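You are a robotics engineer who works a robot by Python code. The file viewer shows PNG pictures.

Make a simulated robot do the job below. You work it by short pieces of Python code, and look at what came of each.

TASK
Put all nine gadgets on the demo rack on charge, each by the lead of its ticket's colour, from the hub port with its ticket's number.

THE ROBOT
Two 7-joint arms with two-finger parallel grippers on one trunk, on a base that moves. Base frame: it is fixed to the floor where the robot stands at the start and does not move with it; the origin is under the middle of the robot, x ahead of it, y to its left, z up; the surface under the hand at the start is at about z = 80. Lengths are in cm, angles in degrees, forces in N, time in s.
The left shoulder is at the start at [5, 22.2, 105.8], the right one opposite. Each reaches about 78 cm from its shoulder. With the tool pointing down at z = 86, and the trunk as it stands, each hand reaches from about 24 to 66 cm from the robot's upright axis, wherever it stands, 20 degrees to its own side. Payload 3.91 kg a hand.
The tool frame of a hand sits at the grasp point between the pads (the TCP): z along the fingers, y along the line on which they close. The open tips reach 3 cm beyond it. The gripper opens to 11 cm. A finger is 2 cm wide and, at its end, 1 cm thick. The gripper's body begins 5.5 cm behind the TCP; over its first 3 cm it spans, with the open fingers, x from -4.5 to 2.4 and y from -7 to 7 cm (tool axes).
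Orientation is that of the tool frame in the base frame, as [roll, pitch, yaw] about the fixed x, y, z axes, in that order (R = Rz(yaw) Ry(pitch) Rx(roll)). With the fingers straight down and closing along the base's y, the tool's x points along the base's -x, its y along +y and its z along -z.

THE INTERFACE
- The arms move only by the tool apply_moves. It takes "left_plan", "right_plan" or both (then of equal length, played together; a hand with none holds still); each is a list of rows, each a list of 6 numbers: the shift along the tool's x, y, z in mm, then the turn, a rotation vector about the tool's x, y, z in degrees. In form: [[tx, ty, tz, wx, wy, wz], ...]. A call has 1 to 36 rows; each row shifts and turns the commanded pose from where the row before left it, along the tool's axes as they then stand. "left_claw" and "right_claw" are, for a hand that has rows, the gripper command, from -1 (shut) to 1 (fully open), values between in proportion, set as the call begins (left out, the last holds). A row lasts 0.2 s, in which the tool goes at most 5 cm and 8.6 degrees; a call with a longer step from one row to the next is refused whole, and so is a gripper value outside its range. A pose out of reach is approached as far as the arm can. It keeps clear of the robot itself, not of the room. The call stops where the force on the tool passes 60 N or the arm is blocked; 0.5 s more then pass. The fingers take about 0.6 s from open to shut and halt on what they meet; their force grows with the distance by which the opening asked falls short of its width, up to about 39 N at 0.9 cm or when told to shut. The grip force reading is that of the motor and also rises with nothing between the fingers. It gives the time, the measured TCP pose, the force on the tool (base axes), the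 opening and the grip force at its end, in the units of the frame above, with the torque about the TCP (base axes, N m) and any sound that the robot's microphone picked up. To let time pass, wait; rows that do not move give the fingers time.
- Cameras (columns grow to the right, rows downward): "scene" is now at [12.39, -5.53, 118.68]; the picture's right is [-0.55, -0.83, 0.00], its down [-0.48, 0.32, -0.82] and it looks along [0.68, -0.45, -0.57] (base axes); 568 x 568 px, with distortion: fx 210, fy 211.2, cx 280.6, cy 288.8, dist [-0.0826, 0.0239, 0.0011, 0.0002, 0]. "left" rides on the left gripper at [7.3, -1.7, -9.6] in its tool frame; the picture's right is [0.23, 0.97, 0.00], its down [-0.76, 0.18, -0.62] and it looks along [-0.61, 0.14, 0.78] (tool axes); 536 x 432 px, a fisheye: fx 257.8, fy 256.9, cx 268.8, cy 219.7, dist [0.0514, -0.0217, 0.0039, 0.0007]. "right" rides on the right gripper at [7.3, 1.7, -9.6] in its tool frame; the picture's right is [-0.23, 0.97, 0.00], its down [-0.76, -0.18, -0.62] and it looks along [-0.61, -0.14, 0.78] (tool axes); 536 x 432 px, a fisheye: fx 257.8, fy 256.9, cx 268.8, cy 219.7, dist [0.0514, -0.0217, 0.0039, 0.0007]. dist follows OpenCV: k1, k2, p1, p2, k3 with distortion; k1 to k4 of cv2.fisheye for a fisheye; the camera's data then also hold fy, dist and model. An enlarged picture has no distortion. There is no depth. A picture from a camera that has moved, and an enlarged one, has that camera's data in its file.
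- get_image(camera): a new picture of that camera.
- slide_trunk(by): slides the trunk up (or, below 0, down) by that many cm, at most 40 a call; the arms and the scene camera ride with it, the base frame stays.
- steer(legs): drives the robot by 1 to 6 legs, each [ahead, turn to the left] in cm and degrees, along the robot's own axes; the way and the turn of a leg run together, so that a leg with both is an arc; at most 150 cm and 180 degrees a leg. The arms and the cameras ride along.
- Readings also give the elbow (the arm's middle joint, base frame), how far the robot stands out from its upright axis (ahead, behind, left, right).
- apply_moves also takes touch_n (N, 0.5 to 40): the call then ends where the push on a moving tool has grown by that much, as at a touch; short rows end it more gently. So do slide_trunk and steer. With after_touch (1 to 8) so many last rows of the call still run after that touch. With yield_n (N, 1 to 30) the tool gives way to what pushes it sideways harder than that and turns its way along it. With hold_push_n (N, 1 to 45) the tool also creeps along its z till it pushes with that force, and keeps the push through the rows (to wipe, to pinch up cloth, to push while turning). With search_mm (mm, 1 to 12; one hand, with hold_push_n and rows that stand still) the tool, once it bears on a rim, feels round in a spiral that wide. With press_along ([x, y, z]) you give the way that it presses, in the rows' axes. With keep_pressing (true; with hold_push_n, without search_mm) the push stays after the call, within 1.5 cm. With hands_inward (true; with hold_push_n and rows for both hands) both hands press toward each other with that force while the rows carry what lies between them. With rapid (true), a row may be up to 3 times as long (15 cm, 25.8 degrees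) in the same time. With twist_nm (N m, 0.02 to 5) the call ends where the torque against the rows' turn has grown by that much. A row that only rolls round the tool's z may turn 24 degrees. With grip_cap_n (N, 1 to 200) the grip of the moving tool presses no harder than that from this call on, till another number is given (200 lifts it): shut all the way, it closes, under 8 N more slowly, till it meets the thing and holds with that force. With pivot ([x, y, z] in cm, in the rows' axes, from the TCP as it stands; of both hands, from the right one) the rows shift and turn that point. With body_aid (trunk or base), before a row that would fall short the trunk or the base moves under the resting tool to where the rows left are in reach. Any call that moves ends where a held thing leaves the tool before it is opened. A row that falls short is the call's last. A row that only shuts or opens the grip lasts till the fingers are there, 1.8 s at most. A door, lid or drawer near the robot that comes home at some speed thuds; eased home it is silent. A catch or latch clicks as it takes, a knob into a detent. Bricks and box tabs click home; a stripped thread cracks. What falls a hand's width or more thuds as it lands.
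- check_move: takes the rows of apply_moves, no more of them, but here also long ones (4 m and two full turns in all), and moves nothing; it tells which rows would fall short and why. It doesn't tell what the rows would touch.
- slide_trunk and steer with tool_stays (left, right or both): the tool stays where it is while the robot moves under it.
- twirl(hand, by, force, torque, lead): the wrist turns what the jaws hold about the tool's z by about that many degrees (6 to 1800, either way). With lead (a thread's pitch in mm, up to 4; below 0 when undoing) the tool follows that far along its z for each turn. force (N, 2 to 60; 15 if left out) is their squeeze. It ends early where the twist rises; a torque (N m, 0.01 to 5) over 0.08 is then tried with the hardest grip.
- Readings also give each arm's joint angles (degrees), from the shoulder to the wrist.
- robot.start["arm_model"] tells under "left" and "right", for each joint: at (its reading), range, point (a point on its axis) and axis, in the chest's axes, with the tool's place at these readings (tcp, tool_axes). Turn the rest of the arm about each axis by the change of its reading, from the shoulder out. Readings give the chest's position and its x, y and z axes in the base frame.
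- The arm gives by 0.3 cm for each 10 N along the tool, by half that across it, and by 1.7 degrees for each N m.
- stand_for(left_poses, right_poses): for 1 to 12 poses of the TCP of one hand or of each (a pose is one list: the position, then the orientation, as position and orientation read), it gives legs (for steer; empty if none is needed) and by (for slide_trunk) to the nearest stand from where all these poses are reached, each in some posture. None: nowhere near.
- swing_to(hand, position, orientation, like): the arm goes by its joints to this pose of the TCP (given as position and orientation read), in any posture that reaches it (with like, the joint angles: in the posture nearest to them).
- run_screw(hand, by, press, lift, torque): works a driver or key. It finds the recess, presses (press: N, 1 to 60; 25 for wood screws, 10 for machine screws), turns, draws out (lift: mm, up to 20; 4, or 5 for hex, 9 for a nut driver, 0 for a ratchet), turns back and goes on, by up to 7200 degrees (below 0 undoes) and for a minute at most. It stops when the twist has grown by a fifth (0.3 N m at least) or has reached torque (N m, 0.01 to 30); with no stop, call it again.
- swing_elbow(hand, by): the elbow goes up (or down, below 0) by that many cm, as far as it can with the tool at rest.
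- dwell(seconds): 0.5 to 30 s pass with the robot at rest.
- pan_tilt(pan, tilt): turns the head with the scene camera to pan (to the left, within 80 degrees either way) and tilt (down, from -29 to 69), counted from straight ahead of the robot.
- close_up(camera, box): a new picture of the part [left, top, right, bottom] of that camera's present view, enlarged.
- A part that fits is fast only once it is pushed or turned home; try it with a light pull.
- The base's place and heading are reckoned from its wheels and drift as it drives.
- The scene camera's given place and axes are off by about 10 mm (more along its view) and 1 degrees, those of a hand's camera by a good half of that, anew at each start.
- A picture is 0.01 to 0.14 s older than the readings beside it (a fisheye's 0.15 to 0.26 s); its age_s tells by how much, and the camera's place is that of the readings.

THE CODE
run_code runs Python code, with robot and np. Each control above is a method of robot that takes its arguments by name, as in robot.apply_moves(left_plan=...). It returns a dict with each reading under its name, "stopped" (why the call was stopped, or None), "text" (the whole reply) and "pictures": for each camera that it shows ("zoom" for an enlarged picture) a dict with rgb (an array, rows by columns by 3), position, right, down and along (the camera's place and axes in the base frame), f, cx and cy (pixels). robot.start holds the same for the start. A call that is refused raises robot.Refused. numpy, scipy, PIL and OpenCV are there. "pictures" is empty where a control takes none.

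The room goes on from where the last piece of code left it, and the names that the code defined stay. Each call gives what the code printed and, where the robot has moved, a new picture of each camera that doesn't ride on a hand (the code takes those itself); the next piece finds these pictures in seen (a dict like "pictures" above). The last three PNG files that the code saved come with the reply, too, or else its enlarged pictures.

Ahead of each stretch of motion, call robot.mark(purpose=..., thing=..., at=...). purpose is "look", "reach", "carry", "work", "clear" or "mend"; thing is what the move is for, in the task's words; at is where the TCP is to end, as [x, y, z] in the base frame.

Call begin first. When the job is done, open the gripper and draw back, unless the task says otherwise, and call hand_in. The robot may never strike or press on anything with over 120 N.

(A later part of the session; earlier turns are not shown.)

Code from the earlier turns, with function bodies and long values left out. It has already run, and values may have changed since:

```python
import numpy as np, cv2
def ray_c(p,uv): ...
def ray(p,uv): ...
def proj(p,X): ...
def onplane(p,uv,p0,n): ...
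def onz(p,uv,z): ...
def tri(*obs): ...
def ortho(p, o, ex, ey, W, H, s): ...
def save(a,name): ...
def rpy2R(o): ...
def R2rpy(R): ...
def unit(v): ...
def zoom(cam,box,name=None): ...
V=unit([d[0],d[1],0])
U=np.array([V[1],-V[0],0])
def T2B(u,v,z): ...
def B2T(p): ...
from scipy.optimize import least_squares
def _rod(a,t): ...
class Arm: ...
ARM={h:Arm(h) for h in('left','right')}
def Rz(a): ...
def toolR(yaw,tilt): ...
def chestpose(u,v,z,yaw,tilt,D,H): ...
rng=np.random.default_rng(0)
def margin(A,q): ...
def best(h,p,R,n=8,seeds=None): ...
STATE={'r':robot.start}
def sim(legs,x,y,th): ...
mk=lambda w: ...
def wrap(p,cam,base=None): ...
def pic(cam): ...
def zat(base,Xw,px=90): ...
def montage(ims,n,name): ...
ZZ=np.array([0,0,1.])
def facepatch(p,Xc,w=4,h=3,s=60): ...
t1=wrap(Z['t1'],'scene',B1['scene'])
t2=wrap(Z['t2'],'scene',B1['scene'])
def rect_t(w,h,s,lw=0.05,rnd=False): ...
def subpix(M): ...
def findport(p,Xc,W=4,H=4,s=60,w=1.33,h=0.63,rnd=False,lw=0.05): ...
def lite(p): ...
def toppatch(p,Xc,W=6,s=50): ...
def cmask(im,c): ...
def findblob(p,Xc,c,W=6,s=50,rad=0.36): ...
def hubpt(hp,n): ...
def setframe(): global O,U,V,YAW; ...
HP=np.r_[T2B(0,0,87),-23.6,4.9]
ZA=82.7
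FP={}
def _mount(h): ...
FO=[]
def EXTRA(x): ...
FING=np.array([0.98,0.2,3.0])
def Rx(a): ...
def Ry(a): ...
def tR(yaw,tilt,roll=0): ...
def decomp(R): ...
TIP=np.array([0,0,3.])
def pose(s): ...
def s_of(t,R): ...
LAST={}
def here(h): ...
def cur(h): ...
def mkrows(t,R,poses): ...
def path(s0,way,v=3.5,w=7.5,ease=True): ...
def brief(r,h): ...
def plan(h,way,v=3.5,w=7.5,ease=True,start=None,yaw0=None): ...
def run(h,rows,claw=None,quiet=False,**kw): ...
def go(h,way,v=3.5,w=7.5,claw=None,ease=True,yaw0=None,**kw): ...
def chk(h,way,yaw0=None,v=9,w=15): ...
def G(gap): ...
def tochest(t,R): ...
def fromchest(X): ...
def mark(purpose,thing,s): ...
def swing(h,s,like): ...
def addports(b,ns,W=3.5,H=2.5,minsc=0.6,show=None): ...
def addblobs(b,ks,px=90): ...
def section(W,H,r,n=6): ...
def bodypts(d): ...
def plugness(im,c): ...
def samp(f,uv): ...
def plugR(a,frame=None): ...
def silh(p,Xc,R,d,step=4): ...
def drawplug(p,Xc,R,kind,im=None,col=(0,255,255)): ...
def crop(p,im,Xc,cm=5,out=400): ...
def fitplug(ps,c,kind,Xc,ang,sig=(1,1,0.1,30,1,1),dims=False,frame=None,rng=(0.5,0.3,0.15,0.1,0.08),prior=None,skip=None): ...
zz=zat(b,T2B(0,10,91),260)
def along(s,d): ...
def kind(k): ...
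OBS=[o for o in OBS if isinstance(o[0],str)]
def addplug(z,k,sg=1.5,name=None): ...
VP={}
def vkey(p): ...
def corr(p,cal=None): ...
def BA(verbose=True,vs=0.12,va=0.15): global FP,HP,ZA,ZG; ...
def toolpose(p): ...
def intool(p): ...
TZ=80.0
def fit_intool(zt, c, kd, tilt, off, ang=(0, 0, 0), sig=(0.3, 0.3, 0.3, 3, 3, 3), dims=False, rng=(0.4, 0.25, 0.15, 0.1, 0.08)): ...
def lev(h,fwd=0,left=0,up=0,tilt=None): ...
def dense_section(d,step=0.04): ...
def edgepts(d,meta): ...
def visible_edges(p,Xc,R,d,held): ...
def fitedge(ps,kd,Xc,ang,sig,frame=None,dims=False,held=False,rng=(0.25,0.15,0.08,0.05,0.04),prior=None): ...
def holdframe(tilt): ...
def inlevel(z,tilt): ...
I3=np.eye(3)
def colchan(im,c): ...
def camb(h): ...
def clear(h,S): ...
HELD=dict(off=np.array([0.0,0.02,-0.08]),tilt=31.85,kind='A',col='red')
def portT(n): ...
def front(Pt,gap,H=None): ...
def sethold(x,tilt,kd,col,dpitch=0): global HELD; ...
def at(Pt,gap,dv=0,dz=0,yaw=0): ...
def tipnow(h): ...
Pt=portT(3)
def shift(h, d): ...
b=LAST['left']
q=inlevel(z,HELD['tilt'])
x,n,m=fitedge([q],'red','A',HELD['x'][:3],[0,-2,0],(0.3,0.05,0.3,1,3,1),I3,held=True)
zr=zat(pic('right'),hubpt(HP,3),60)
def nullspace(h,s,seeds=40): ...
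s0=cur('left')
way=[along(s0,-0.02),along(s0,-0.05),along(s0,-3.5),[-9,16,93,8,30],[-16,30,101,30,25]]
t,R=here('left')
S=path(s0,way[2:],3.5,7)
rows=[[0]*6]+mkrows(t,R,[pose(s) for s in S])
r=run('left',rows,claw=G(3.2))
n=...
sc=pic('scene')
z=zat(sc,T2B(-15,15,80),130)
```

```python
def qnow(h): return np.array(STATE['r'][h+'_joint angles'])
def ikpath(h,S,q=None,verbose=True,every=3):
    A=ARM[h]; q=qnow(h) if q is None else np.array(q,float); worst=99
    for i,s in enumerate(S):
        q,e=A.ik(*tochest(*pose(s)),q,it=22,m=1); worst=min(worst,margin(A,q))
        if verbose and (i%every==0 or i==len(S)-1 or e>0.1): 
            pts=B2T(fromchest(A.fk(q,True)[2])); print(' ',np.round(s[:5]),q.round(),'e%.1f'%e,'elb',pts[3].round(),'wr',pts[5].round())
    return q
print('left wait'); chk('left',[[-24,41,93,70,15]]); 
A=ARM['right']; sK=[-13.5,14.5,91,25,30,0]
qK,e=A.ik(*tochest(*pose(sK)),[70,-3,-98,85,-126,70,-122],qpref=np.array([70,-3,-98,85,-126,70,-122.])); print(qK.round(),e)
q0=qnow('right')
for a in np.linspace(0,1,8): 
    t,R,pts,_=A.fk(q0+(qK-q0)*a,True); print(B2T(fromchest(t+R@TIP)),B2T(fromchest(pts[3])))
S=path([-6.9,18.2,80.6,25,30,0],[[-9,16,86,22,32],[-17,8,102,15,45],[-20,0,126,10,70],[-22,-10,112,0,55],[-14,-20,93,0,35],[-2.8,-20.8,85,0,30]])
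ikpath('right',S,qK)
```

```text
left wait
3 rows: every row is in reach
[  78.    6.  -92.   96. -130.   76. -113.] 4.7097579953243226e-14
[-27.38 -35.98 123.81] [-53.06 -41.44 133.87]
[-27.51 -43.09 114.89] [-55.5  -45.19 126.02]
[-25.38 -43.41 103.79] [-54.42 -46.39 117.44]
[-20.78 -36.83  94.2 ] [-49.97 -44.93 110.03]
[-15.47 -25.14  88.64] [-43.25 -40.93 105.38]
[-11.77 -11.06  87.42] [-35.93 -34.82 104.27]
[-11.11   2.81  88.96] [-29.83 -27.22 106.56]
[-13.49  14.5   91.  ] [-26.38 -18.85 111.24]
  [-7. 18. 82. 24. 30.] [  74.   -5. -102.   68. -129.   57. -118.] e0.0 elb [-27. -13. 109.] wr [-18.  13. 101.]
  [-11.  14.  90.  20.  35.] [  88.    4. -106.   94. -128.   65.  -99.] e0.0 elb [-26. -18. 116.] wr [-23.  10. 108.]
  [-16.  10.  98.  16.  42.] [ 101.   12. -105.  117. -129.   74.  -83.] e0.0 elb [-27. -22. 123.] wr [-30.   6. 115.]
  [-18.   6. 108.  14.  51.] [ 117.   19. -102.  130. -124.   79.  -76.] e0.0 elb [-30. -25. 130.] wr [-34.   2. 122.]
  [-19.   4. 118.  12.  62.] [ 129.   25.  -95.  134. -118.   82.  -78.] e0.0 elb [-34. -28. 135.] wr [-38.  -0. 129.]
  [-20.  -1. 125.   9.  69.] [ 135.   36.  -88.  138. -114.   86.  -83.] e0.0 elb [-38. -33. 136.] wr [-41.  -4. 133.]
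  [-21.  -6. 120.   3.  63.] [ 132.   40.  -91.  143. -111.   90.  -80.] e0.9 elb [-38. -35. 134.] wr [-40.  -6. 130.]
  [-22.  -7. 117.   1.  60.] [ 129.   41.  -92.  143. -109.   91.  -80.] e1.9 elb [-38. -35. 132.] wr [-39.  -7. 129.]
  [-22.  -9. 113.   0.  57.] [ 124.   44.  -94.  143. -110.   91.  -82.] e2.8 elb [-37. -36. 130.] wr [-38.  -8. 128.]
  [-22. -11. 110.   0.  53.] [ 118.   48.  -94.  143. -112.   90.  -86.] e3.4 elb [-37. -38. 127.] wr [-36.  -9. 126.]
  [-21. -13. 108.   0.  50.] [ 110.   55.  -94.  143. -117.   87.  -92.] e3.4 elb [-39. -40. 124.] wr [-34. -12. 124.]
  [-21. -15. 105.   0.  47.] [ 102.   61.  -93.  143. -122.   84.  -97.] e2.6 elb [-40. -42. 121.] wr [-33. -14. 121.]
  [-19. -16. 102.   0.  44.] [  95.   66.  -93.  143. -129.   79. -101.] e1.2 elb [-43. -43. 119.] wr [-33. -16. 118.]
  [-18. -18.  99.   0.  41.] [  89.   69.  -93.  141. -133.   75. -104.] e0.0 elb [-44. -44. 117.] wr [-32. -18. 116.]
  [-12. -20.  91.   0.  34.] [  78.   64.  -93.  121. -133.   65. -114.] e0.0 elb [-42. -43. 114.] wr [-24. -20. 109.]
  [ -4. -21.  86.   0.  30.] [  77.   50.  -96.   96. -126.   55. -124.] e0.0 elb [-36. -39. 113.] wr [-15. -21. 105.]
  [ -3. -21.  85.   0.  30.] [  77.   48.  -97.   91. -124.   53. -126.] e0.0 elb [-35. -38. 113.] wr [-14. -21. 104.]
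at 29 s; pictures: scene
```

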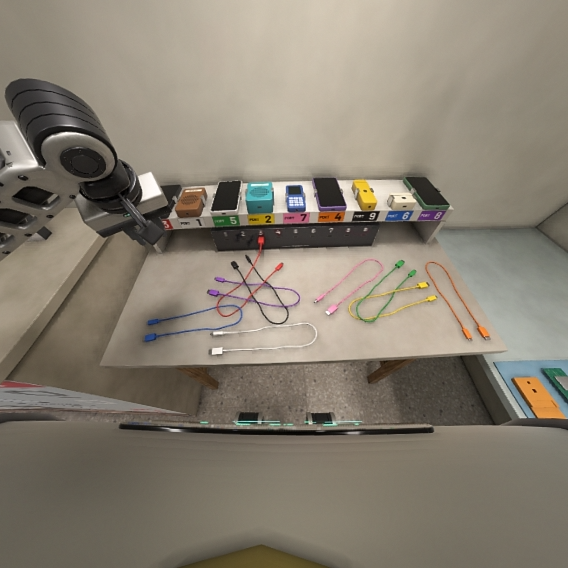

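```python
mark('reach','blue lead, hub plug',[-28.7,37.7,80.6,101,30])
r=go('left',[[-24,42,94,70,15]])
mark('reach','black lead, hub plug',[-6.9,18.2,80.6,25,30])
r=swing('right',[-15,13,95,22,30],[82,8,-95,100,-130,80,-110])
print(cur('right')); b=LAST['right']; save(b['rgb'],'v.png')
```

```text
left t 31.1 stop None F(uvz) [-0.1  0.6  0.1] gap 3.14 grip 0.1 q [56.7, 80.3, -59.2, 128.0, 71.2, -98.6, 116.7] tip [-23.96  41.87  94.11  69.66  15.     0.1 ]
    ["left joints allow a turn about the tool's z of: [290.0, -50.0]"]
right t 35.2 stop None F(uvz) [0.5 0.4 0.1] gap 11.01 grip 0.1 q [83.7, 8.3, -90.6, 102.8, -124.9, 80.3, -107.1] tip [-15.    12.92  94.91  21.98  30.    -0.09]
[-14.95  13.08  94.98  22.02  29.82   0.07]
at 35 s; pictures: scene, v.png
```

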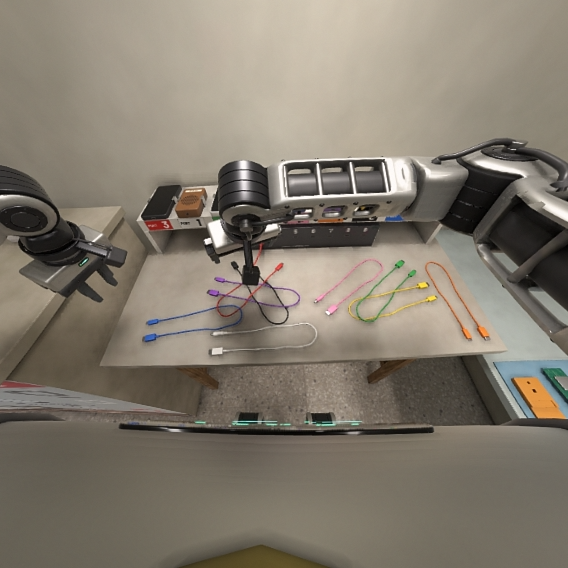

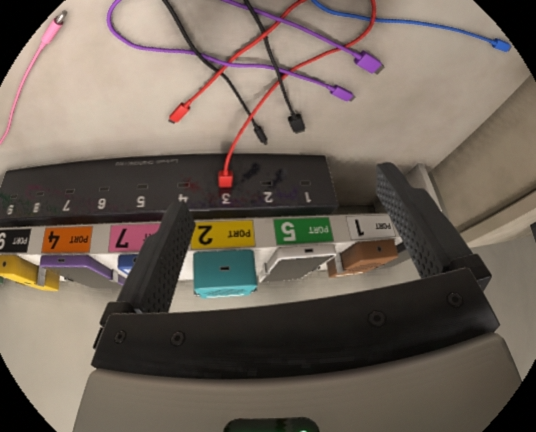

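```python
ims=addports(b,[1,2,4,5,6,7,8],3.5,3); e=BA(); setframe()
gz={1:94.1,2:94.8,3:94.1,4:95.5,5:94.2,6:94.1,7:94.8,8:94.9,9:94.1}
ims=[];GS={}
for n in range(1,10):
    Xg=T2B(0,(5-n)*9.8,gz[n]); p=t1 if n<=5 else t2
    ims.append(facepatch(corr(p),Xg,4,3,45))
for n in range(1,10):
    Xg=T2B(0,(5-n)*9.8,gz[n]); z=zat(b,Xg); GS['r',n]=z
    ims.append(facepatch(z,Xg,4,3,45))
montage(ims,9,'v.png')
Xk=T2B(-6.9,18.2,80.45); zk=zat(b,Xk,100); save(zk['rgb'],'v2.png')
```

```text
p 1 [0.41 0.21] 0.82; p 2 [0.42 0.28] 0.79; p 4 [0.47 0.42] 0.81; p 5 [0.5  0.47] 0.87; p 6 [0.58 0.54] 0.87; p 7 [0.65 0.59] 0.89; p 8 [0.76 0.66] 0.91; 
scene [ 0.32  0.5  -1.08 -0.06 -1.24  0.37] sd [0.2  0.18 0.14 0.17 0.17 0.12] rms cm 0.012
left [-0.1   0.25  1.76  0.07 -0.05 -0.44] sd [0.04 0.05 0.09 0.17 0.15 0.1 ] rms cm 0.012
right [-0.56 -0.62 -0.1  -0.04 -0.26 -0.14] sd [0.05 0.07 0.1  0.21 0.16 0.12] rms cm 0.02
fing [0.96 0.11 2.99] hub [ 70.59 -47.41  85.02 -22.99   5.19] [0.1  0.08 0.1  0.14 0.01] ZA,ZG [80.53 80.45] [0.11 0.11] cost 22.2
  view left [-33.43  -1.96 143.57] [-0.03  0.06  0.03] [ 0.08  0.02 -0.06]
  view right [-34.58 -33.98 136.31] [ 0.01  0.03 -0.03] [-0.06  0.03  0.27]
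  view left [-25.22  17.76 100.64] [ 0.01 -0.05  0.13] [-0.09 -0.06 -0.03]
  view left [-16.95  16.28  89.98] [ 0.04  0.12 -0.02] [ 0.05 -0.02  0.05]
  view left [-15.62   8.63  91.7 ] [0.06 0.05 0.04] [-0.01 -0.02  0.01]
  view right [-27.27   9.92 102.28] [-0.06 -0.21 -0.14] [ 0.19  0.06 -0.3 ]
at 35 s; pictures: v.png, v2.png
```

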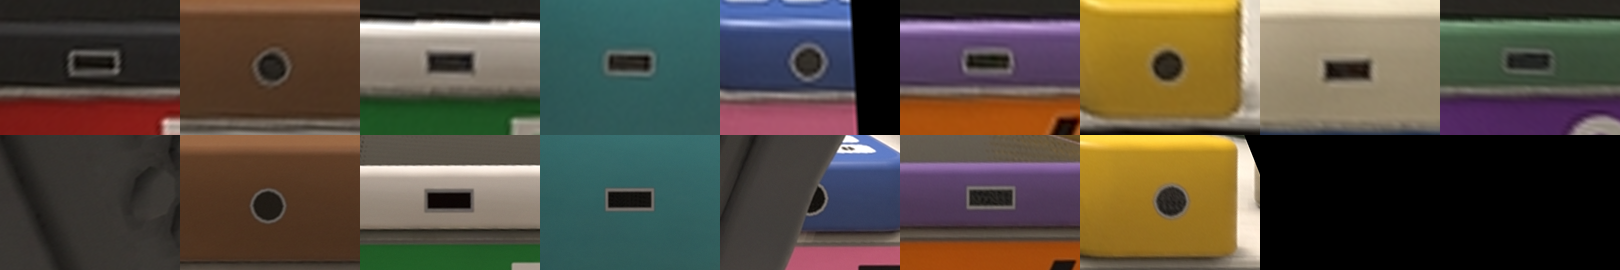

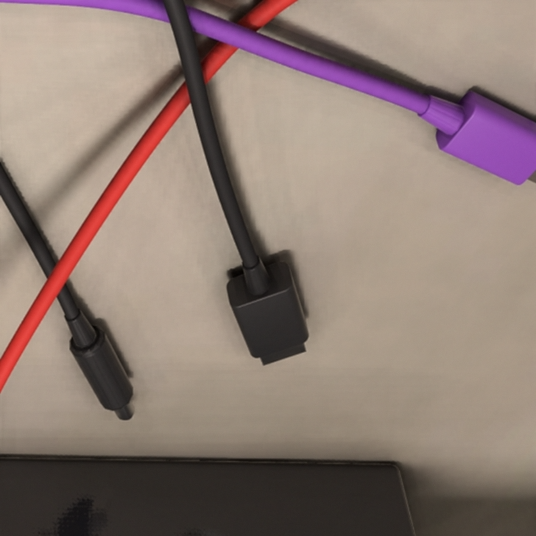

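```python
lib11=r'''
SK={n:('B' if n in(2,5,7) else 'C') for n in range(1,10)}
def findsock(p,Xc,n,W=2.6,H=2.0,s=70):
    p=corr(p); im=facepatch(p,Xc,W,H,s); g=im.astype(np.float32).mean(2); rnd=SK[n]=='B'; w,h=(0.64,0.64) if rnd else (0.96,0.39)
    nn=int((w+0.2)*s)//2*2+1;m=int((h+0.2)*s)//2*2+1
    x,y=np.meshgrid((np.arange(nn)-nn//2)/s,(np.arange(m)-m//2)/s); d=np.hypot(x,y)-w/2 if rnd else np.maximum(np.abs(x)-w/2,np.abs(y)-h/2)
    t=(1/(1+np.exp(-d/0.02))).astype(np.float32)
    M=cv2.matchTemplate(np.minimum(g,120),t,cv2.TM_CCOEFF); x,y,sc=subpix(M); sc=cv2.matchTemplate(np.minimum(g,120),t,cv2.TM_CCOEFF_NORMED)[int(round(y)),int(round(x))]; x+=nn//2;y+=m//2
    Xf=Xc+V*(W/2-x/s)+ZZ*(H/2-y/s); im=im.copy(); cv2.drawMarker(im,(int(round(x)),int(round(y))),(0,255,0),0,14,1)
    return Xf,proj(p,Xf),float(sc),im
def addsock(z,n,sg=2.0,minsc=0.55):
    k=f'g{n}'; Xf,uv,sc,im=findsock(z,FP[k],n); print(k,(B2T(Xf)-B2T(FP[k]))[1:],round(sc,2),end='; ')
    if sc>minsc: OBS.append((k,lite(z),uv,sg))
    return im
'''
open('lib11.py','w').write(lib11); exec(lib11)
for n in range(1,10): FP[f'g{n}']=T2B(0,(5-n)*9.8,gz[n]+0.05)
ims=[addsock(t1 if n<=5 else t2,n,3) for n in range(1,10)]+[addsock(GS['r',n],n) for n in(2,3,4,6,7)]+[addsock(zz,n,4) for n in(4,5)]
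montage(ims,9,'v.png'); print()
e=BA(vs=0.18,va=0.25); setframe()
for n in range(1,10): print(n,B2T(FP[f'g{n}']))
x,n,m=fitedge([zk],'black','A',T2B(-7.2,18.2,ZA),[25,0,0],(1,1,0.02,20,1,1),rng=(0.5,0.3,0.15,0.08,0.05)); print(B2T(x[:3]),x[3:6],n,m)
save(drawplug(corr(zk),x[:3],plugR(x[3:6]),'A'),'v2.png')
```

```text
g1 [-0.08  0.05] 0.72; g2 [-0.03 -0.03] 0.83; g3 [-0.    0.06] 0.99; g4 [0.02 0.06] 0.91; g5 [0.04 0.08] 0.76; g6 [0.06 0.1 ] 0.88; g7 [ 0.06 -0.01] 0.98; g8 [ 0.06 -0.11] 0.98; g9 [0.05 0.1 ] 0.92; g2 [ 0.05 -0.11] 0.8; g3 [0.03 0.  ] 0.98; g4 [0.02 0.03] 0.89; g6 [-0.01  0.07] 0.85; g7 [-0.02 -0.01] 0.97; g4 [-0.04  0.01] 0.92; g5 [-0.06  0.02] 0.8; 
scene [ 0.36  0.51 -1.05 -0.05 -1.27  0.36] sd [0.21 0.18 0.16 0.17 0.18 0.14] rms cm 0.022
left [-0.1   0.25  1.79  0.11 -0.05 -0.48] sd [0.05 0.06 0.09 0.22 0.18 0.12] rms cm 0.012
right [-0.57 -0.61 -0.08  0.01 -0.22 -0.15] sd [0.06 0.08 0.1  0.25 0.2  0.14] rms cm 0.012
fing [0.96 0.11 2.99] hub [ 70.6  -47.42  85.   -22.99   5.19] [0.13 0.1  0.13 0.17 0.02] ZA,ZG [80.5  80.42] [0.14 0.14] cost 16.6
  view left [-33.43  -2.01 143.57] [-0.02  0.07  0.03] [ 0.1   0.01 -0.07]
  view right [-34.61 -34.04 136.31] [ 0.02  0.04 -0.04] [-0.12  0.01  0.28]
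  view left [-25.21  17.7  100.64] [ 0.01 -0.03  0.13] [-0.09 -0.04 -0.04]
  view left [-16.94  16.21  89.98] [ 0.03  0.13 -0.03] [ 0.07 -0.05  0.04]
  view left [-15.61   8.57  91.7 ] [0.05 0.05 0.03] [ 0.01 -0.03 -0.  ]
  view right [-27.26   9.86 102.28] [-0.04 -0.23 -0.12] [ 0.26  0.1  -0.35]
1 [-0.   39.13 94.18]
2 [ 0.01 29.41 94.74]
3 [ 0.01 19.6  94.15]
4 [-0.01  9.79 95.56]
5 [-0.02 -0.   94.28]
6 [-0.01 -9.79 94.19]
7 [ -0.02 -19.58  94.8 ]
8 [  0.   -29.33  94.82]
9 [ -0.   -39.14  94.23]
[-7.26 18.18 80.5 ] [27.96  0.27 -0.06] 94 0.91
at 35 s; pictures: v.png, v2.png
```

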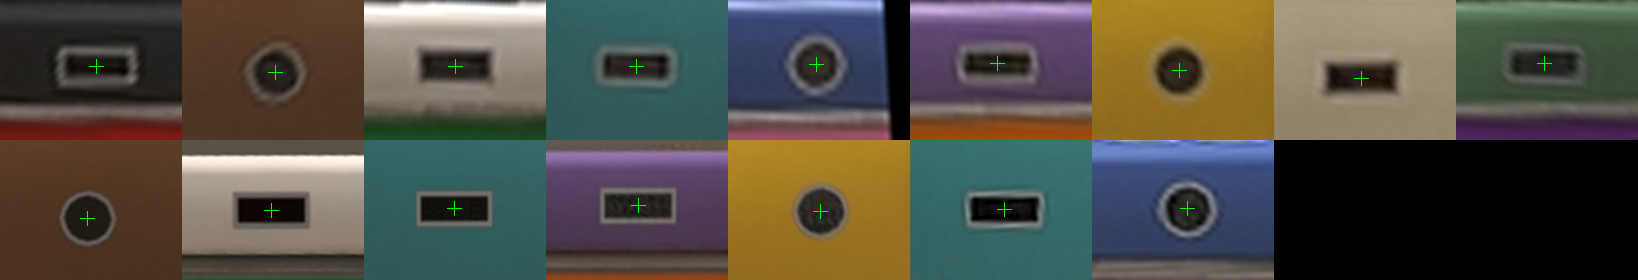

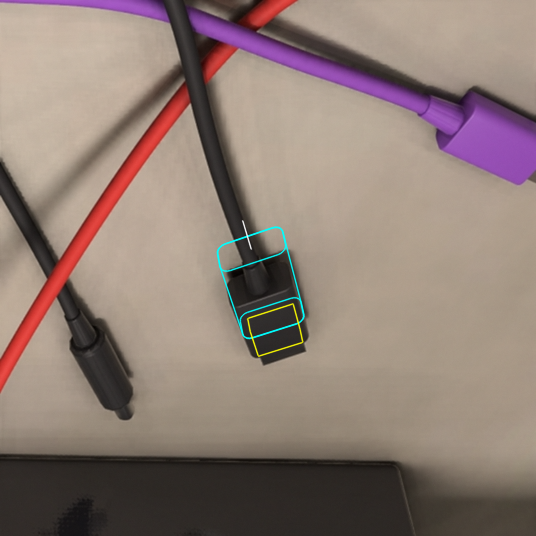

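```python
sc=pic('scene'); X0=onz(corr(zk),(268,313),80.5); zs=zat(sc,X0,60); print(B2T(X0))
x,n,m=fitedge([zk,zs],'black','A',X0,[27,0,0],(1,1,0.2,20,5,5),rng=(0.2,0.12,0.08,0.05)); print(B2T(x[:3]),x[3:6],n,m)
montage([crop(corr(p),drawplug(corr(p),x[:3],plugR(x[3:6]),'A'),x[:3],6,500) for p in(zk,zs)],2,'v.png')
```

```text
[-6.34 18.62 80.5 ]
[-6.18 18.77 80.39] [31.7  -1.05  2.07] 355 0.4
at 35 s; pictures: v.png
```

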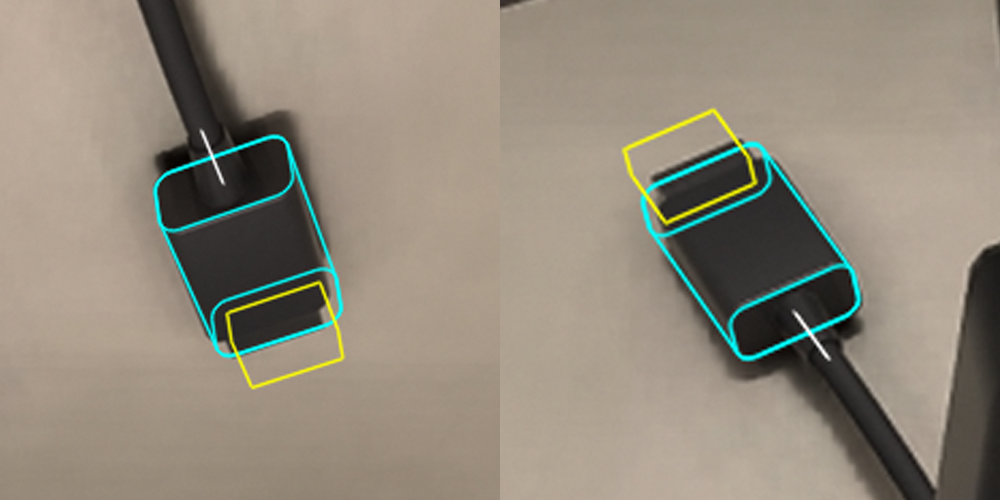

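```python
lib12=r'''
def gamma(im,g=0.55): return (255*(im/255.)**g).astype(np.uint8)
def grasp_s(c,yaw,tilt,clr=0.0): return np.array([c[0],c[1],TZ+0.96*np.sin(np.radians(abs(tilt)))+clr,yaw,tilt,0])
def descend(h,sg,touch=2.5,up=0.15,extra=0.55):
    t,R=here(h); s0=s_of(t,R); s0[3]+=360*np.round((sg[3]-s0[3])/360); d=s0[2]-sg[2]
    top=along(sg,-0.55/np.cos(np.radians(sg[4]))); top[:2]=sg[:2]+(top[:2]-sg[:2])*0.3
    n=max(1,int(np.ceil((d-0.55)/0.5))); way=[]
    for a in np.arange(1,n+1)/n:
        s=s0+(top-s0)*a; k=min(1,a*1.6); on=top+(along(sg,-1)-sg)*(s[2]-top[2])/np.cos(np.radians(sg[4])); s[[0,1,3,4,5]]+=(on-s)[[0,1,3,4,5]]*k; way.append(s)
    way+=[sg+[0,0,dz,0,0,0] for dz in np.arange(0.35,-extra,-0.13)]
    rows=mkrows(t,R,[pose(s) for s in way]); upr=[float(a) for a in 10*tR(*sg[3:]).T@(up*ZZ)]+[0,0,0]
    return run(h,rows+[upr],touch_n=touch,after_touch=1)
def handzoom(h,px=100,fwd=0.3):
    t,R=here(h); s=s_of(t,R); z=zat(LAST[h],t+R@TIP+fwd*(Rz(YAW+s[3])@[1,0,0]),px); return z,s
def register(b,ports=(),socks=(),verbose=True,vs=0.25,va=0.3):
    k=vkey(b); ob=[]; ims=[]
    for n in ports:
        Xp=hubpt(HP,n); z=zat(b,Xp); Xf,uv,sc,im=findport(z,Xp,3.4,2.6,60,w=1.38,h=0.63); ims.append(im)
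        if sc>0.55: ob.append((Xp,z,uv,f'p{n}'))
    for n in socks:
        Xp=FP[f'g{n}']; z=zat(b,Xp); Xf,uv,sc,im=findsock(z,Xp,n); ims.append(im)
        if sc>0.6: ob.append((Xp,z,uv,f'g{n}'))
    def res(w):
        VP[k]=w; return np.concatenate([(proj(corr(z),Xp)-uv)/z['f']*np.linalg.norm(Xp-z['pos0'])/0.025 for Xp,z,uv,_ in ob]+[w/np.r_[[vs]*3,[va]*3]])
    s=least_squares(res,np.zeros(6),loss='soft_l1',f_scale=2); r=res(s.x)
    if verbose: print('reg',[o[3] for o in ob],np.array([s.x[:3]@a for a in(U,V,ZZ)]),s.x[3:],'max err %.3f'%(np.abs(r[:-6]).max()*0.025 if ob else -1))
    REG.extend((o[3],lite(o[1]),o[2],2.5) for o in ob)
    return ims
'''
open('lib12.py','w').write(lib12); exec(lib12); REG=[]; TZ=ZA-0.43
sg=grasp_s([-6.35,18.65],28,31)
r=go('right',[along(sg,-3.2)],claw=G(3.4),v=3)
z,s=handzoom('right',130); b=LAST['right']; register(b,[1,2,4,5]); print(cur('right'),along(sg,-3.2))
montage([b['rgb'],gamma(z['rgb'])],2,'v.png'); zpre=z
```

```text
right t 37.0 stop None F(uvz) [ 0.4 -0.5  0.9] gap 3.41 grip 0.0 q [73.5, -3.5, -98.4, 70.6, -129.6, 58.4, -123.8] tip [-7.64 18.06 83.68 28.33 31.   -0.26]
    ["right joints allow a turn about the tool's z of: [320.0, -60.0]"]
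reg ['p1', 'p4', 'p5'] [-0.2  -0.04  0.28] [-0.14 -0.05 -0.02] max err 0.005
[-7.92 17.92 83.87 28.41 30.95 -0.3 ] [-7.81 17.88 83.31 28.   31.    0.  ]
at 37 s; pictures: scene, v.png
```

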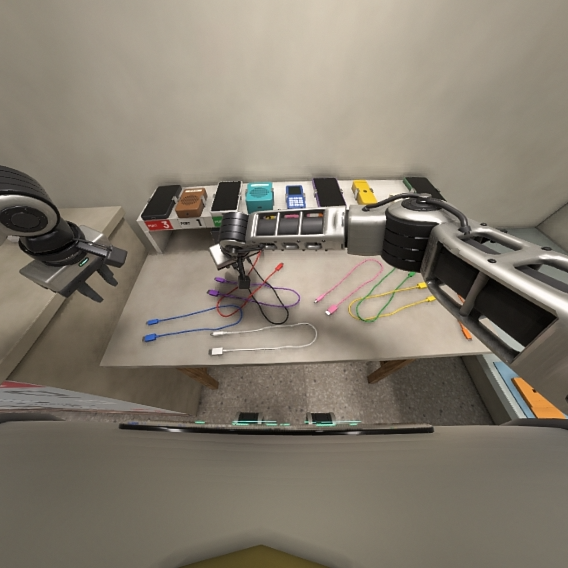

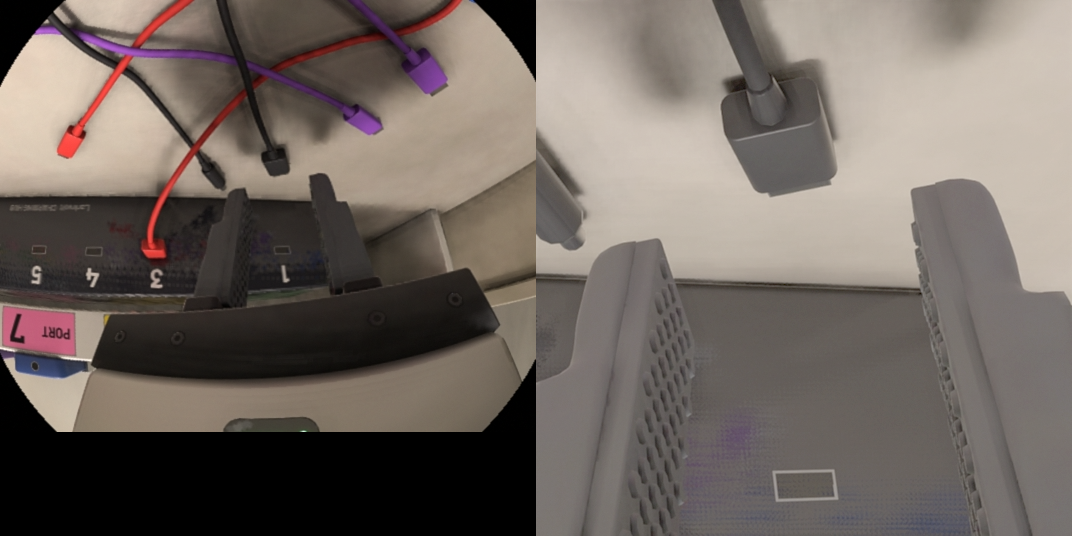

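```python
z=corr(zpre); zt=intool(z)
for sx,sy in[(1,-1),(-1,-1),(1,1)]: print(proj(zt,[sx*FING[0],sy*(3.41/2+FING[1]),3]))
X0=onz(z,(242,135),80.6); print(B2T(X0)); z2=zat(b,X0,70)
ims=[]
for p0 in(-3,-9):
    x,n,m=fitedge([z2],'black','A',X0,[28,p0,0],(1,1,0.15,20,8,5),rng=(0.12,0.08,0.05,0.04)); print(B2T(x[:3]),x[3:6],n,m)
    ims.append(drawplug(corr(z2),x[:3],plugR(x[3:6]),'A',gamma(z2['rgb'],0.6)))
montage(ims,2,'v.png')
```

```text
[121.46 237.45]
[156.65 341.67]
[375.43 186.76]
[-6.57 18.49 80.6 ]
[-6.33 18.67 80.46] [29.88 -2.18  0.28] 152 0.61
[-6.25 18.71 80.47] [30.34 -5.53  0.7 ] 178 0.24
at 37 s; pictures: v.png
```

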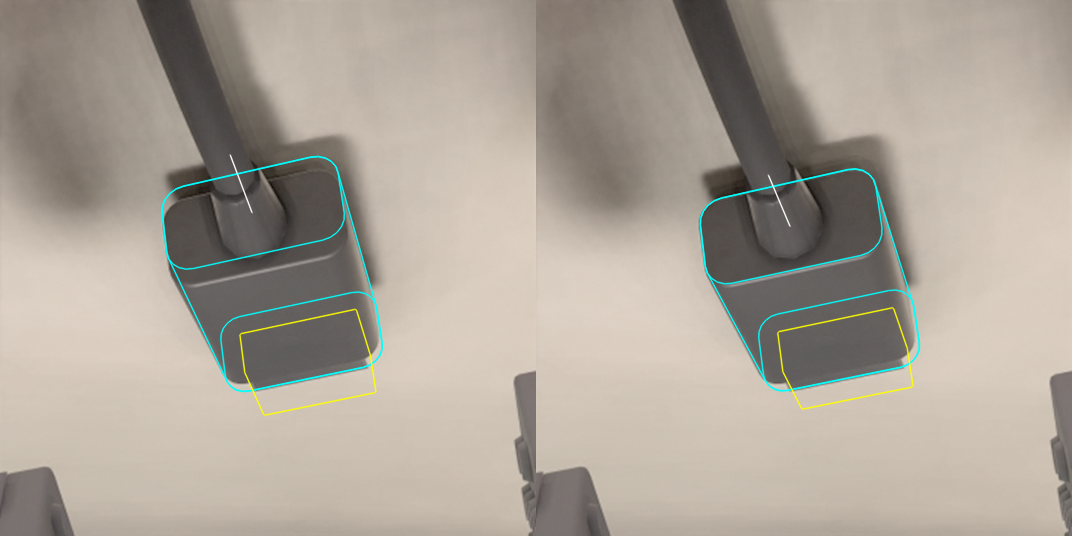

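```python
for sx,sy,uv in [(1,-1,(123,239)),(-1,-1,(157,345)),(1,1,(375,188))]: FO.append(('right',sx,sy,3.41,zt,uv))
sg=grasp_s([-6.35,18.63],29,31)
r=descend('right',sg)
z,s=handzoom('right',100); print(s); q=inlevel(z,s[4])
x,n,m=fitedge([q],'black','A',[0.1,0,-0.05],[0,-8,0],(0.5,0.3,0.15,5,3,2),I3,rng=(0.2,0.12,0.08,0.05,0.04)); print(x[:6],n,m)
montage([gamma(z['rgb']),drawplug(q,x[:3],plugR(x[3:6],I3),'A',gamma(z['rgb']))],2,'v.png')
```

```text
right t 40.0 stop None F(uvz) [-0.3 -0.1  0.3] gap 3.41 grip 0.1 q [70.4, -7.3, -99.6, 60.6, -128.9, 52.9, -128.4] tip [-6.1  18.69 80.6  28.99 31.2  -0.17]
    ["right joints allow a turn about the tool's z of: [320.0, -50.0]", 'a touch in row 10; it went on from row 14']
[-6.11 18.73 80.7  28.93 31.13 -0.08]
[-0.01 -0.03 -0.07  0.09 -7.64  0.35] 189 0.34
at 40 s; pictures: scene, v.png
```

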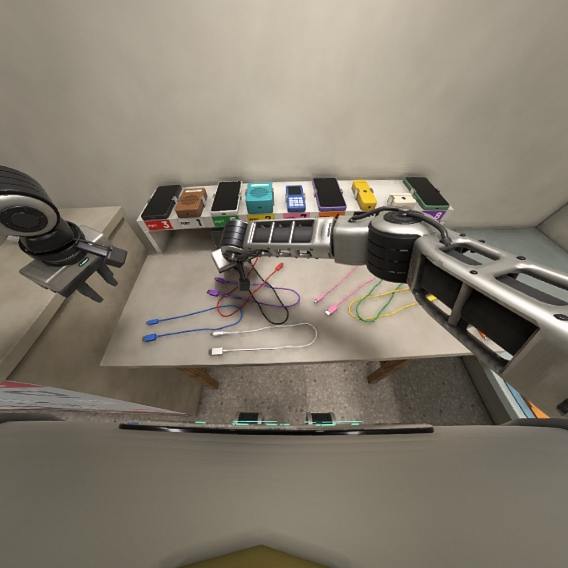

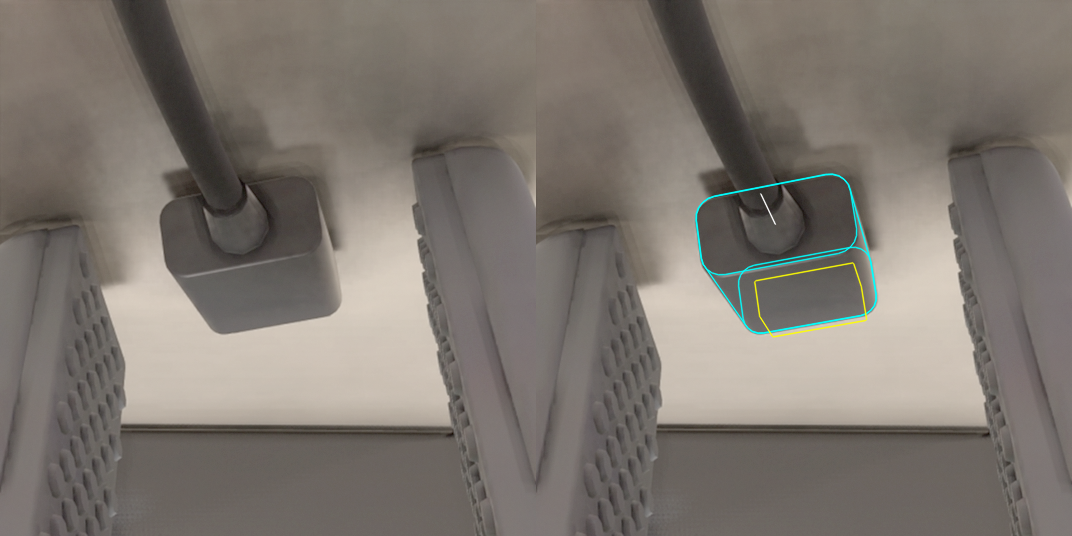

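```python
r=run('right',[[0]*6]*3,claw=-1)
z,s=handzoom('right',90); q=inlevel(z,s[4]); tiltK=s[4]
x,n,m=fitedge([q],'black','A',x[:3],[0,x[4],0],(0.3,0.05,0.15,1,3,1),I3,held=True,rng=(0.12,0.08,0.05,0.04)); print(x[:6],n,m); xK=x.copy()
im1=drawplug(q,x[:3],plugR(x[3:6],I3),'A',gamma(z['rgb']))
mark('carry','black lead, hub plug to port 9',[-1.2,-20.8,85,0,35])
way=[s+[-1,-0.5,3,0,0,0],[-12,11,93,22,35],[-17,1,108,12,42]]
S=chk('right',way); clear('right',S)
r=go('right',way,v=3.5)
sc=pic('scene'); z2=zat(sc,T2B(-15,10,80),170)
montage([im1,z2['rgb']],2,'v.png')
```

```text
right t 41.0 stop None F(uvz) [0.1 0.9 0.2] gap 1.47 grip 39.1 q [70.5, -7.4, -99.5, 60.3, -128.7, 52.8, -128.6] tip [-6.09 18.7  80.7  28.99 31.   -0.17]
    ["right joints allow a turn about the tool's z of: [320.0, -50.0]"]
[ 0.01 -0.03 -0.19 -0.52 -6.6   0.71] 88 0.41
4 rows: every row is in reach
body max u -6.7, body/camera min z 92.4, tips min z 87.25
right t 43.9 stop None F(uvz) [-0.3 -0.2 -0.4] gap 1.47 grip 38.7 q [96.0, 29.7, -81.4, 129.4, -120.8, 92.0, -96.4] tip [-17.02   1.01 108.11  11.79  42.3   -0.22]
    ["right joints allow a turn about the tool's z of: [280.0, -80.0]"]
at 44 s; pictures: scene, v.png
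```

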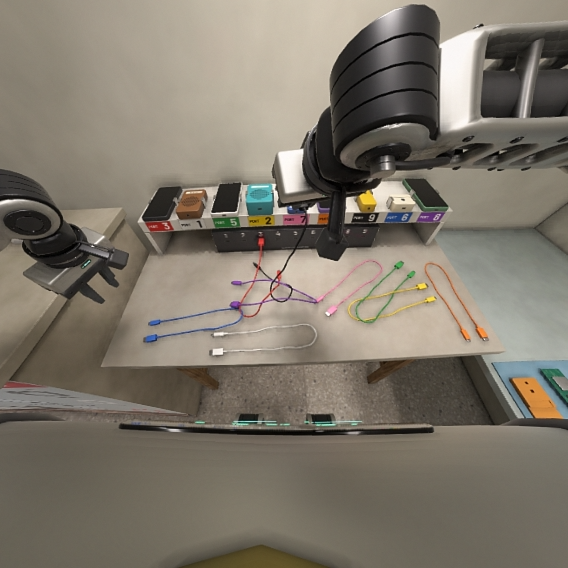

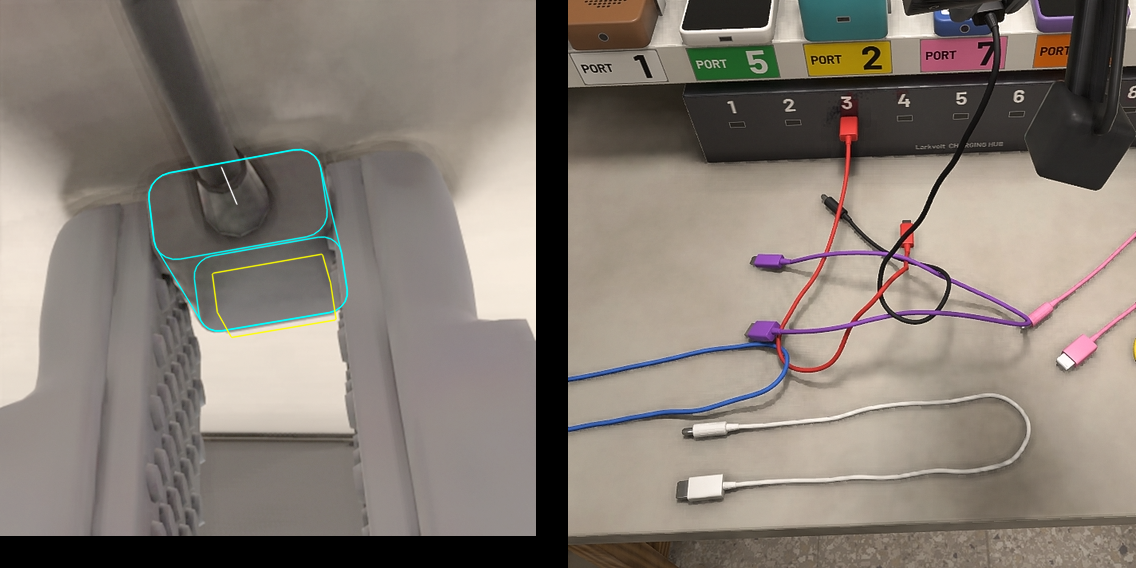

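```python
z2=wrap(robot.close_up(camera='scene',box=[225,240,335,350])['pictures']['zoom'],'scene',sc)
br=pic('right'); bl=pic('left')
montage([br['rgb'],bl['rgb']],2,'v2.png'); save(cv2.resize(z2['rgb'],None,fx=1.8,fy=1.8,interpolation=cv2.INTER_CUBIC),'v.png')
```

```text
at 44 s; pictures: v2.png, v.png
```

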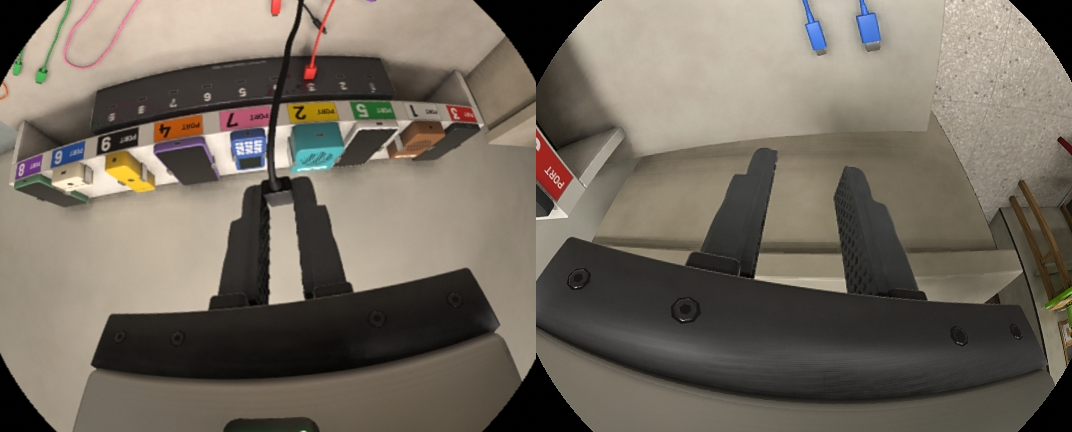

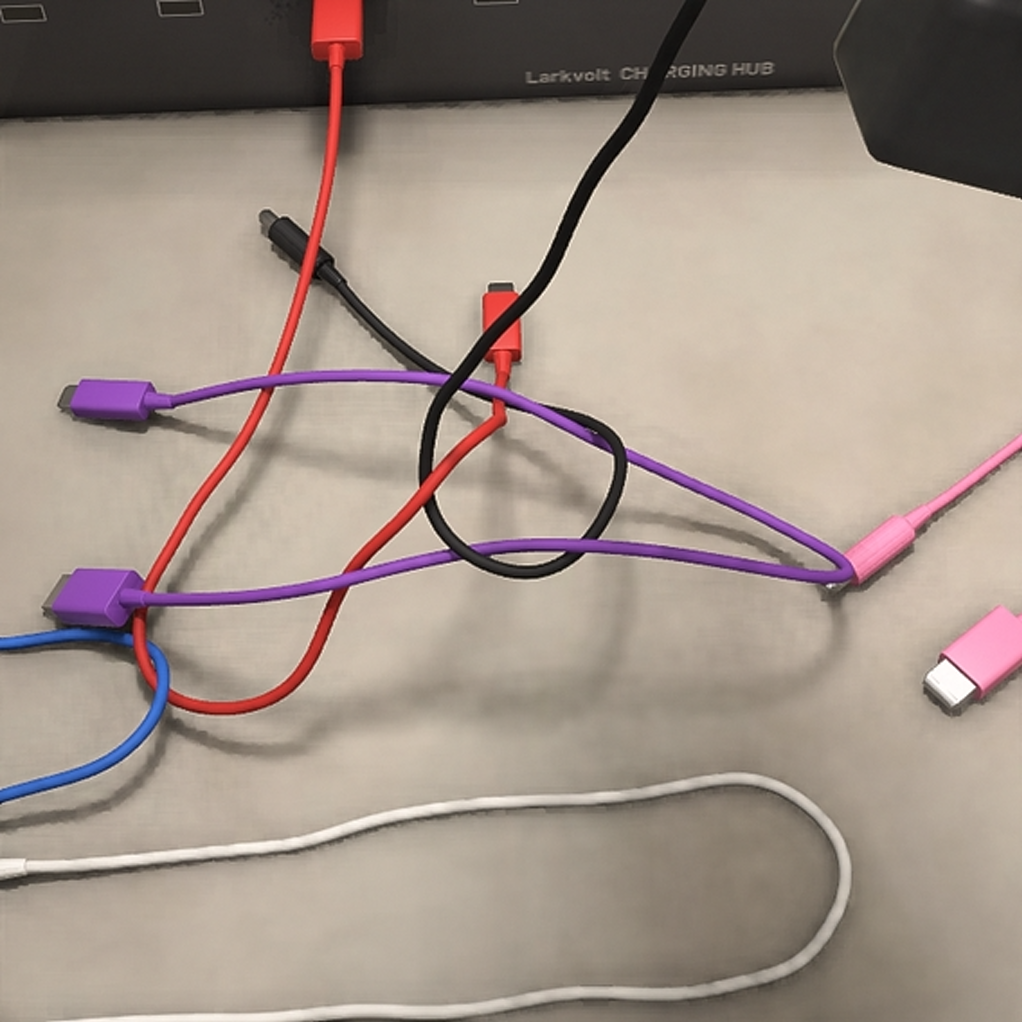

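```python
def look(center=(-17,0),px=200,name='v.png',scale=1.7):
    sc=pic('scene'); z=zat(sc,T2B(center[0],center[1],81),px); save(cv2.resize(z['rgb'],None,fx=scale,fy=scale,interpolation=cv2.INTER_CUBIC),name); return z
way=[[-19,-6,100,5,36],[-19,-17,94,-5,31]]
chk('right',way)
r=go('right',way,v=2.5)
z=look((-17,5),150)
```

```text
3 rows: every row is in reach
right t 47.0 stop None F(uvz) [ 0.8  0.4 -0.2] gap 1.47 grip 39.2 q [80.2, 62.4, -92.0, 136.0, -131.4, 79.7, -99.2] tip [-19.08 -16.84  94.06  -4.81  30.8   -0.  ]
    ["right joints allow a turn about the tool's z of: [320.0, -80.0]"]
at 47 s; pictures: scene, v.png
```

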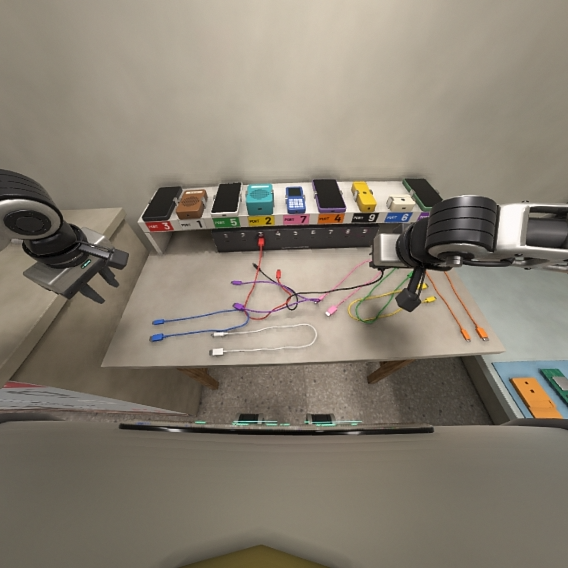

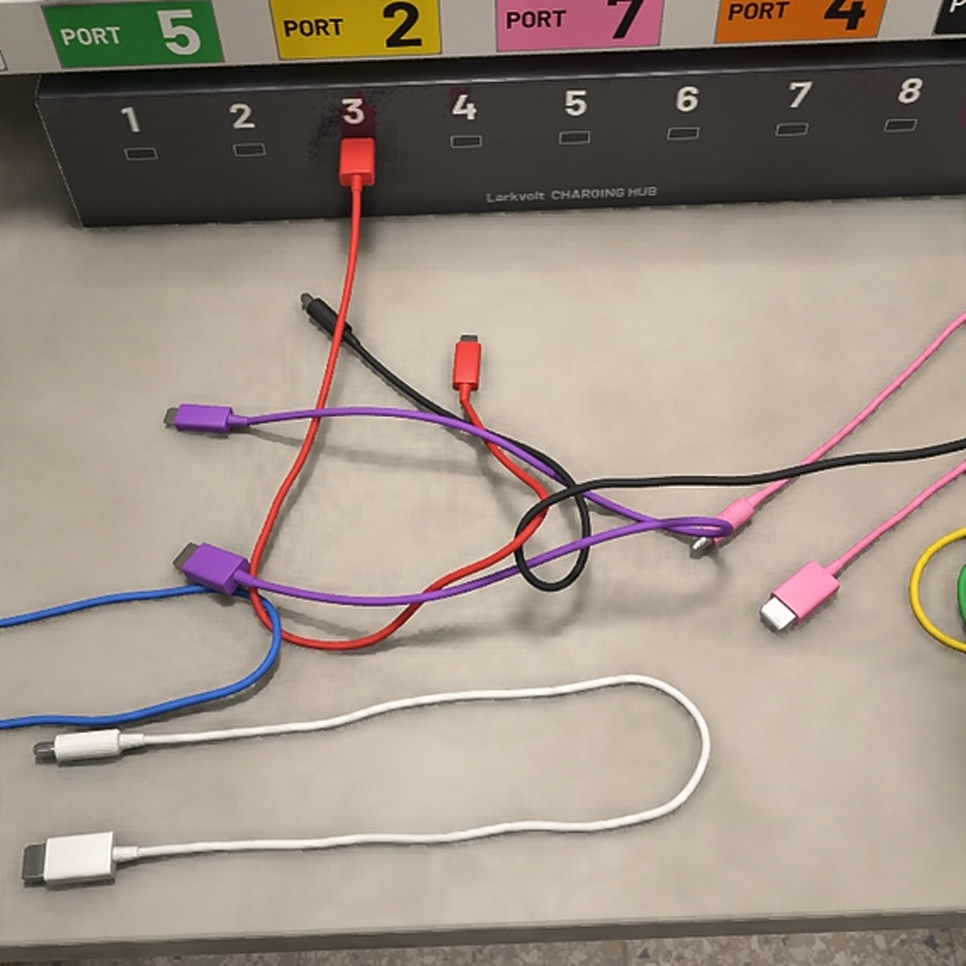

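```python
sc=pic('scene'); z=wrap(robot.close_up(camera='scene',box=[265,272,325,332])['pictures']['zoom'],'scene',sc)
save(cv2.resize(z['rgb'],None,fx=1.8,fy=1.8,interpolation=cv2.INTER_CUBIC),'v.png')
br=pic('right'); save(br['rgb'],'v2.png')
```

```text
at 49 s; pictures: v.png, v2.png
```

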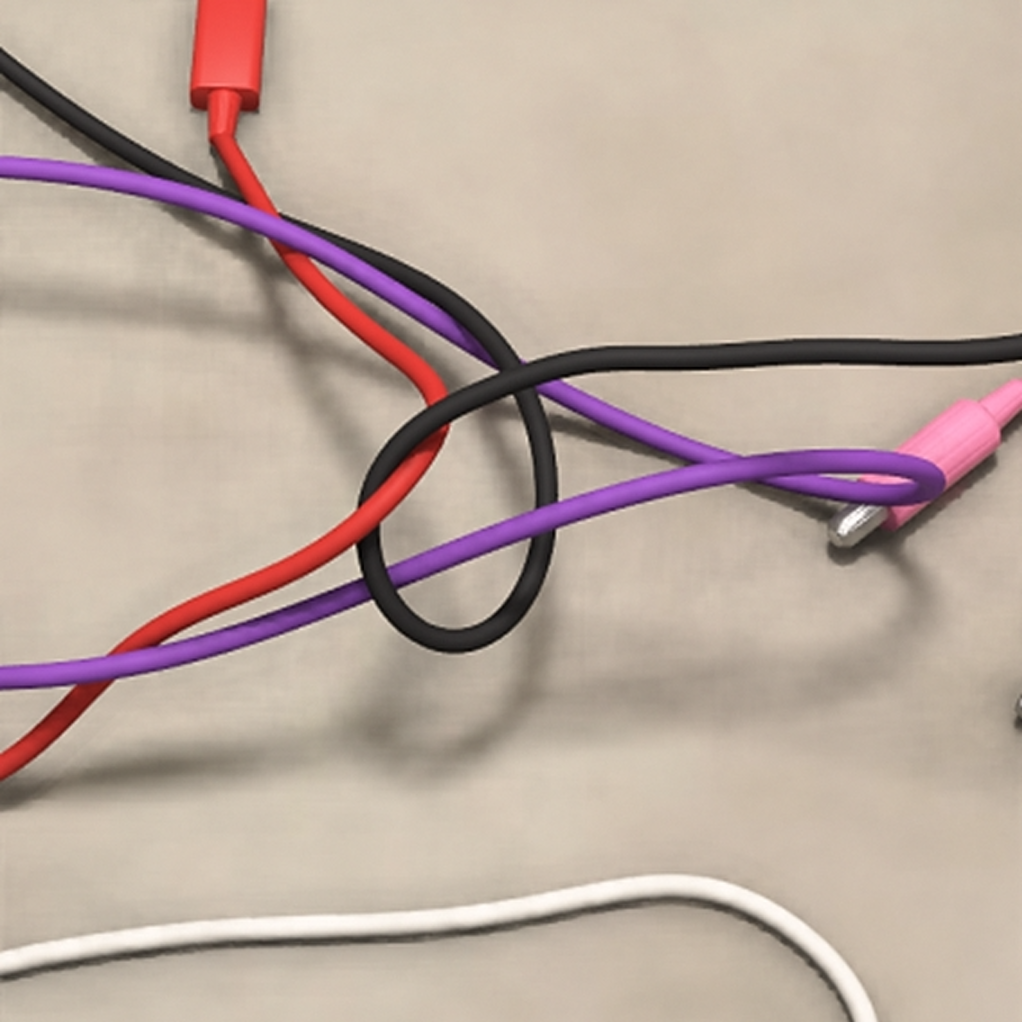

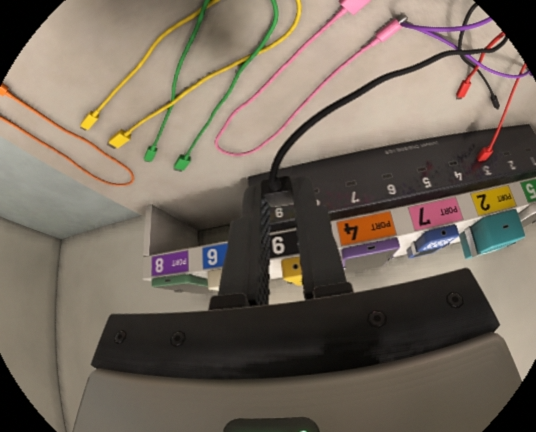

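```python
r=go('right',[[-18,-30,94,-12,31]],v=0.5,ease=False,touch_n=3)
z=look((-17,0),150)
```

```text
right t 54.8 stop None F(uvz) [-0.2  0.3 -1.1] gap 1.47 grip 39.2 q [78.8, 83.0, -89.8, 128.6, -125.6, 66.4, -116.2] tip [-18.16 -30.04  94.1  -12.16  30.9    0.09]
    ["right joints allow a turn about the tool's z of: [290.0, -50.0]"]
at 55 s; pictures: scene, v.png
```

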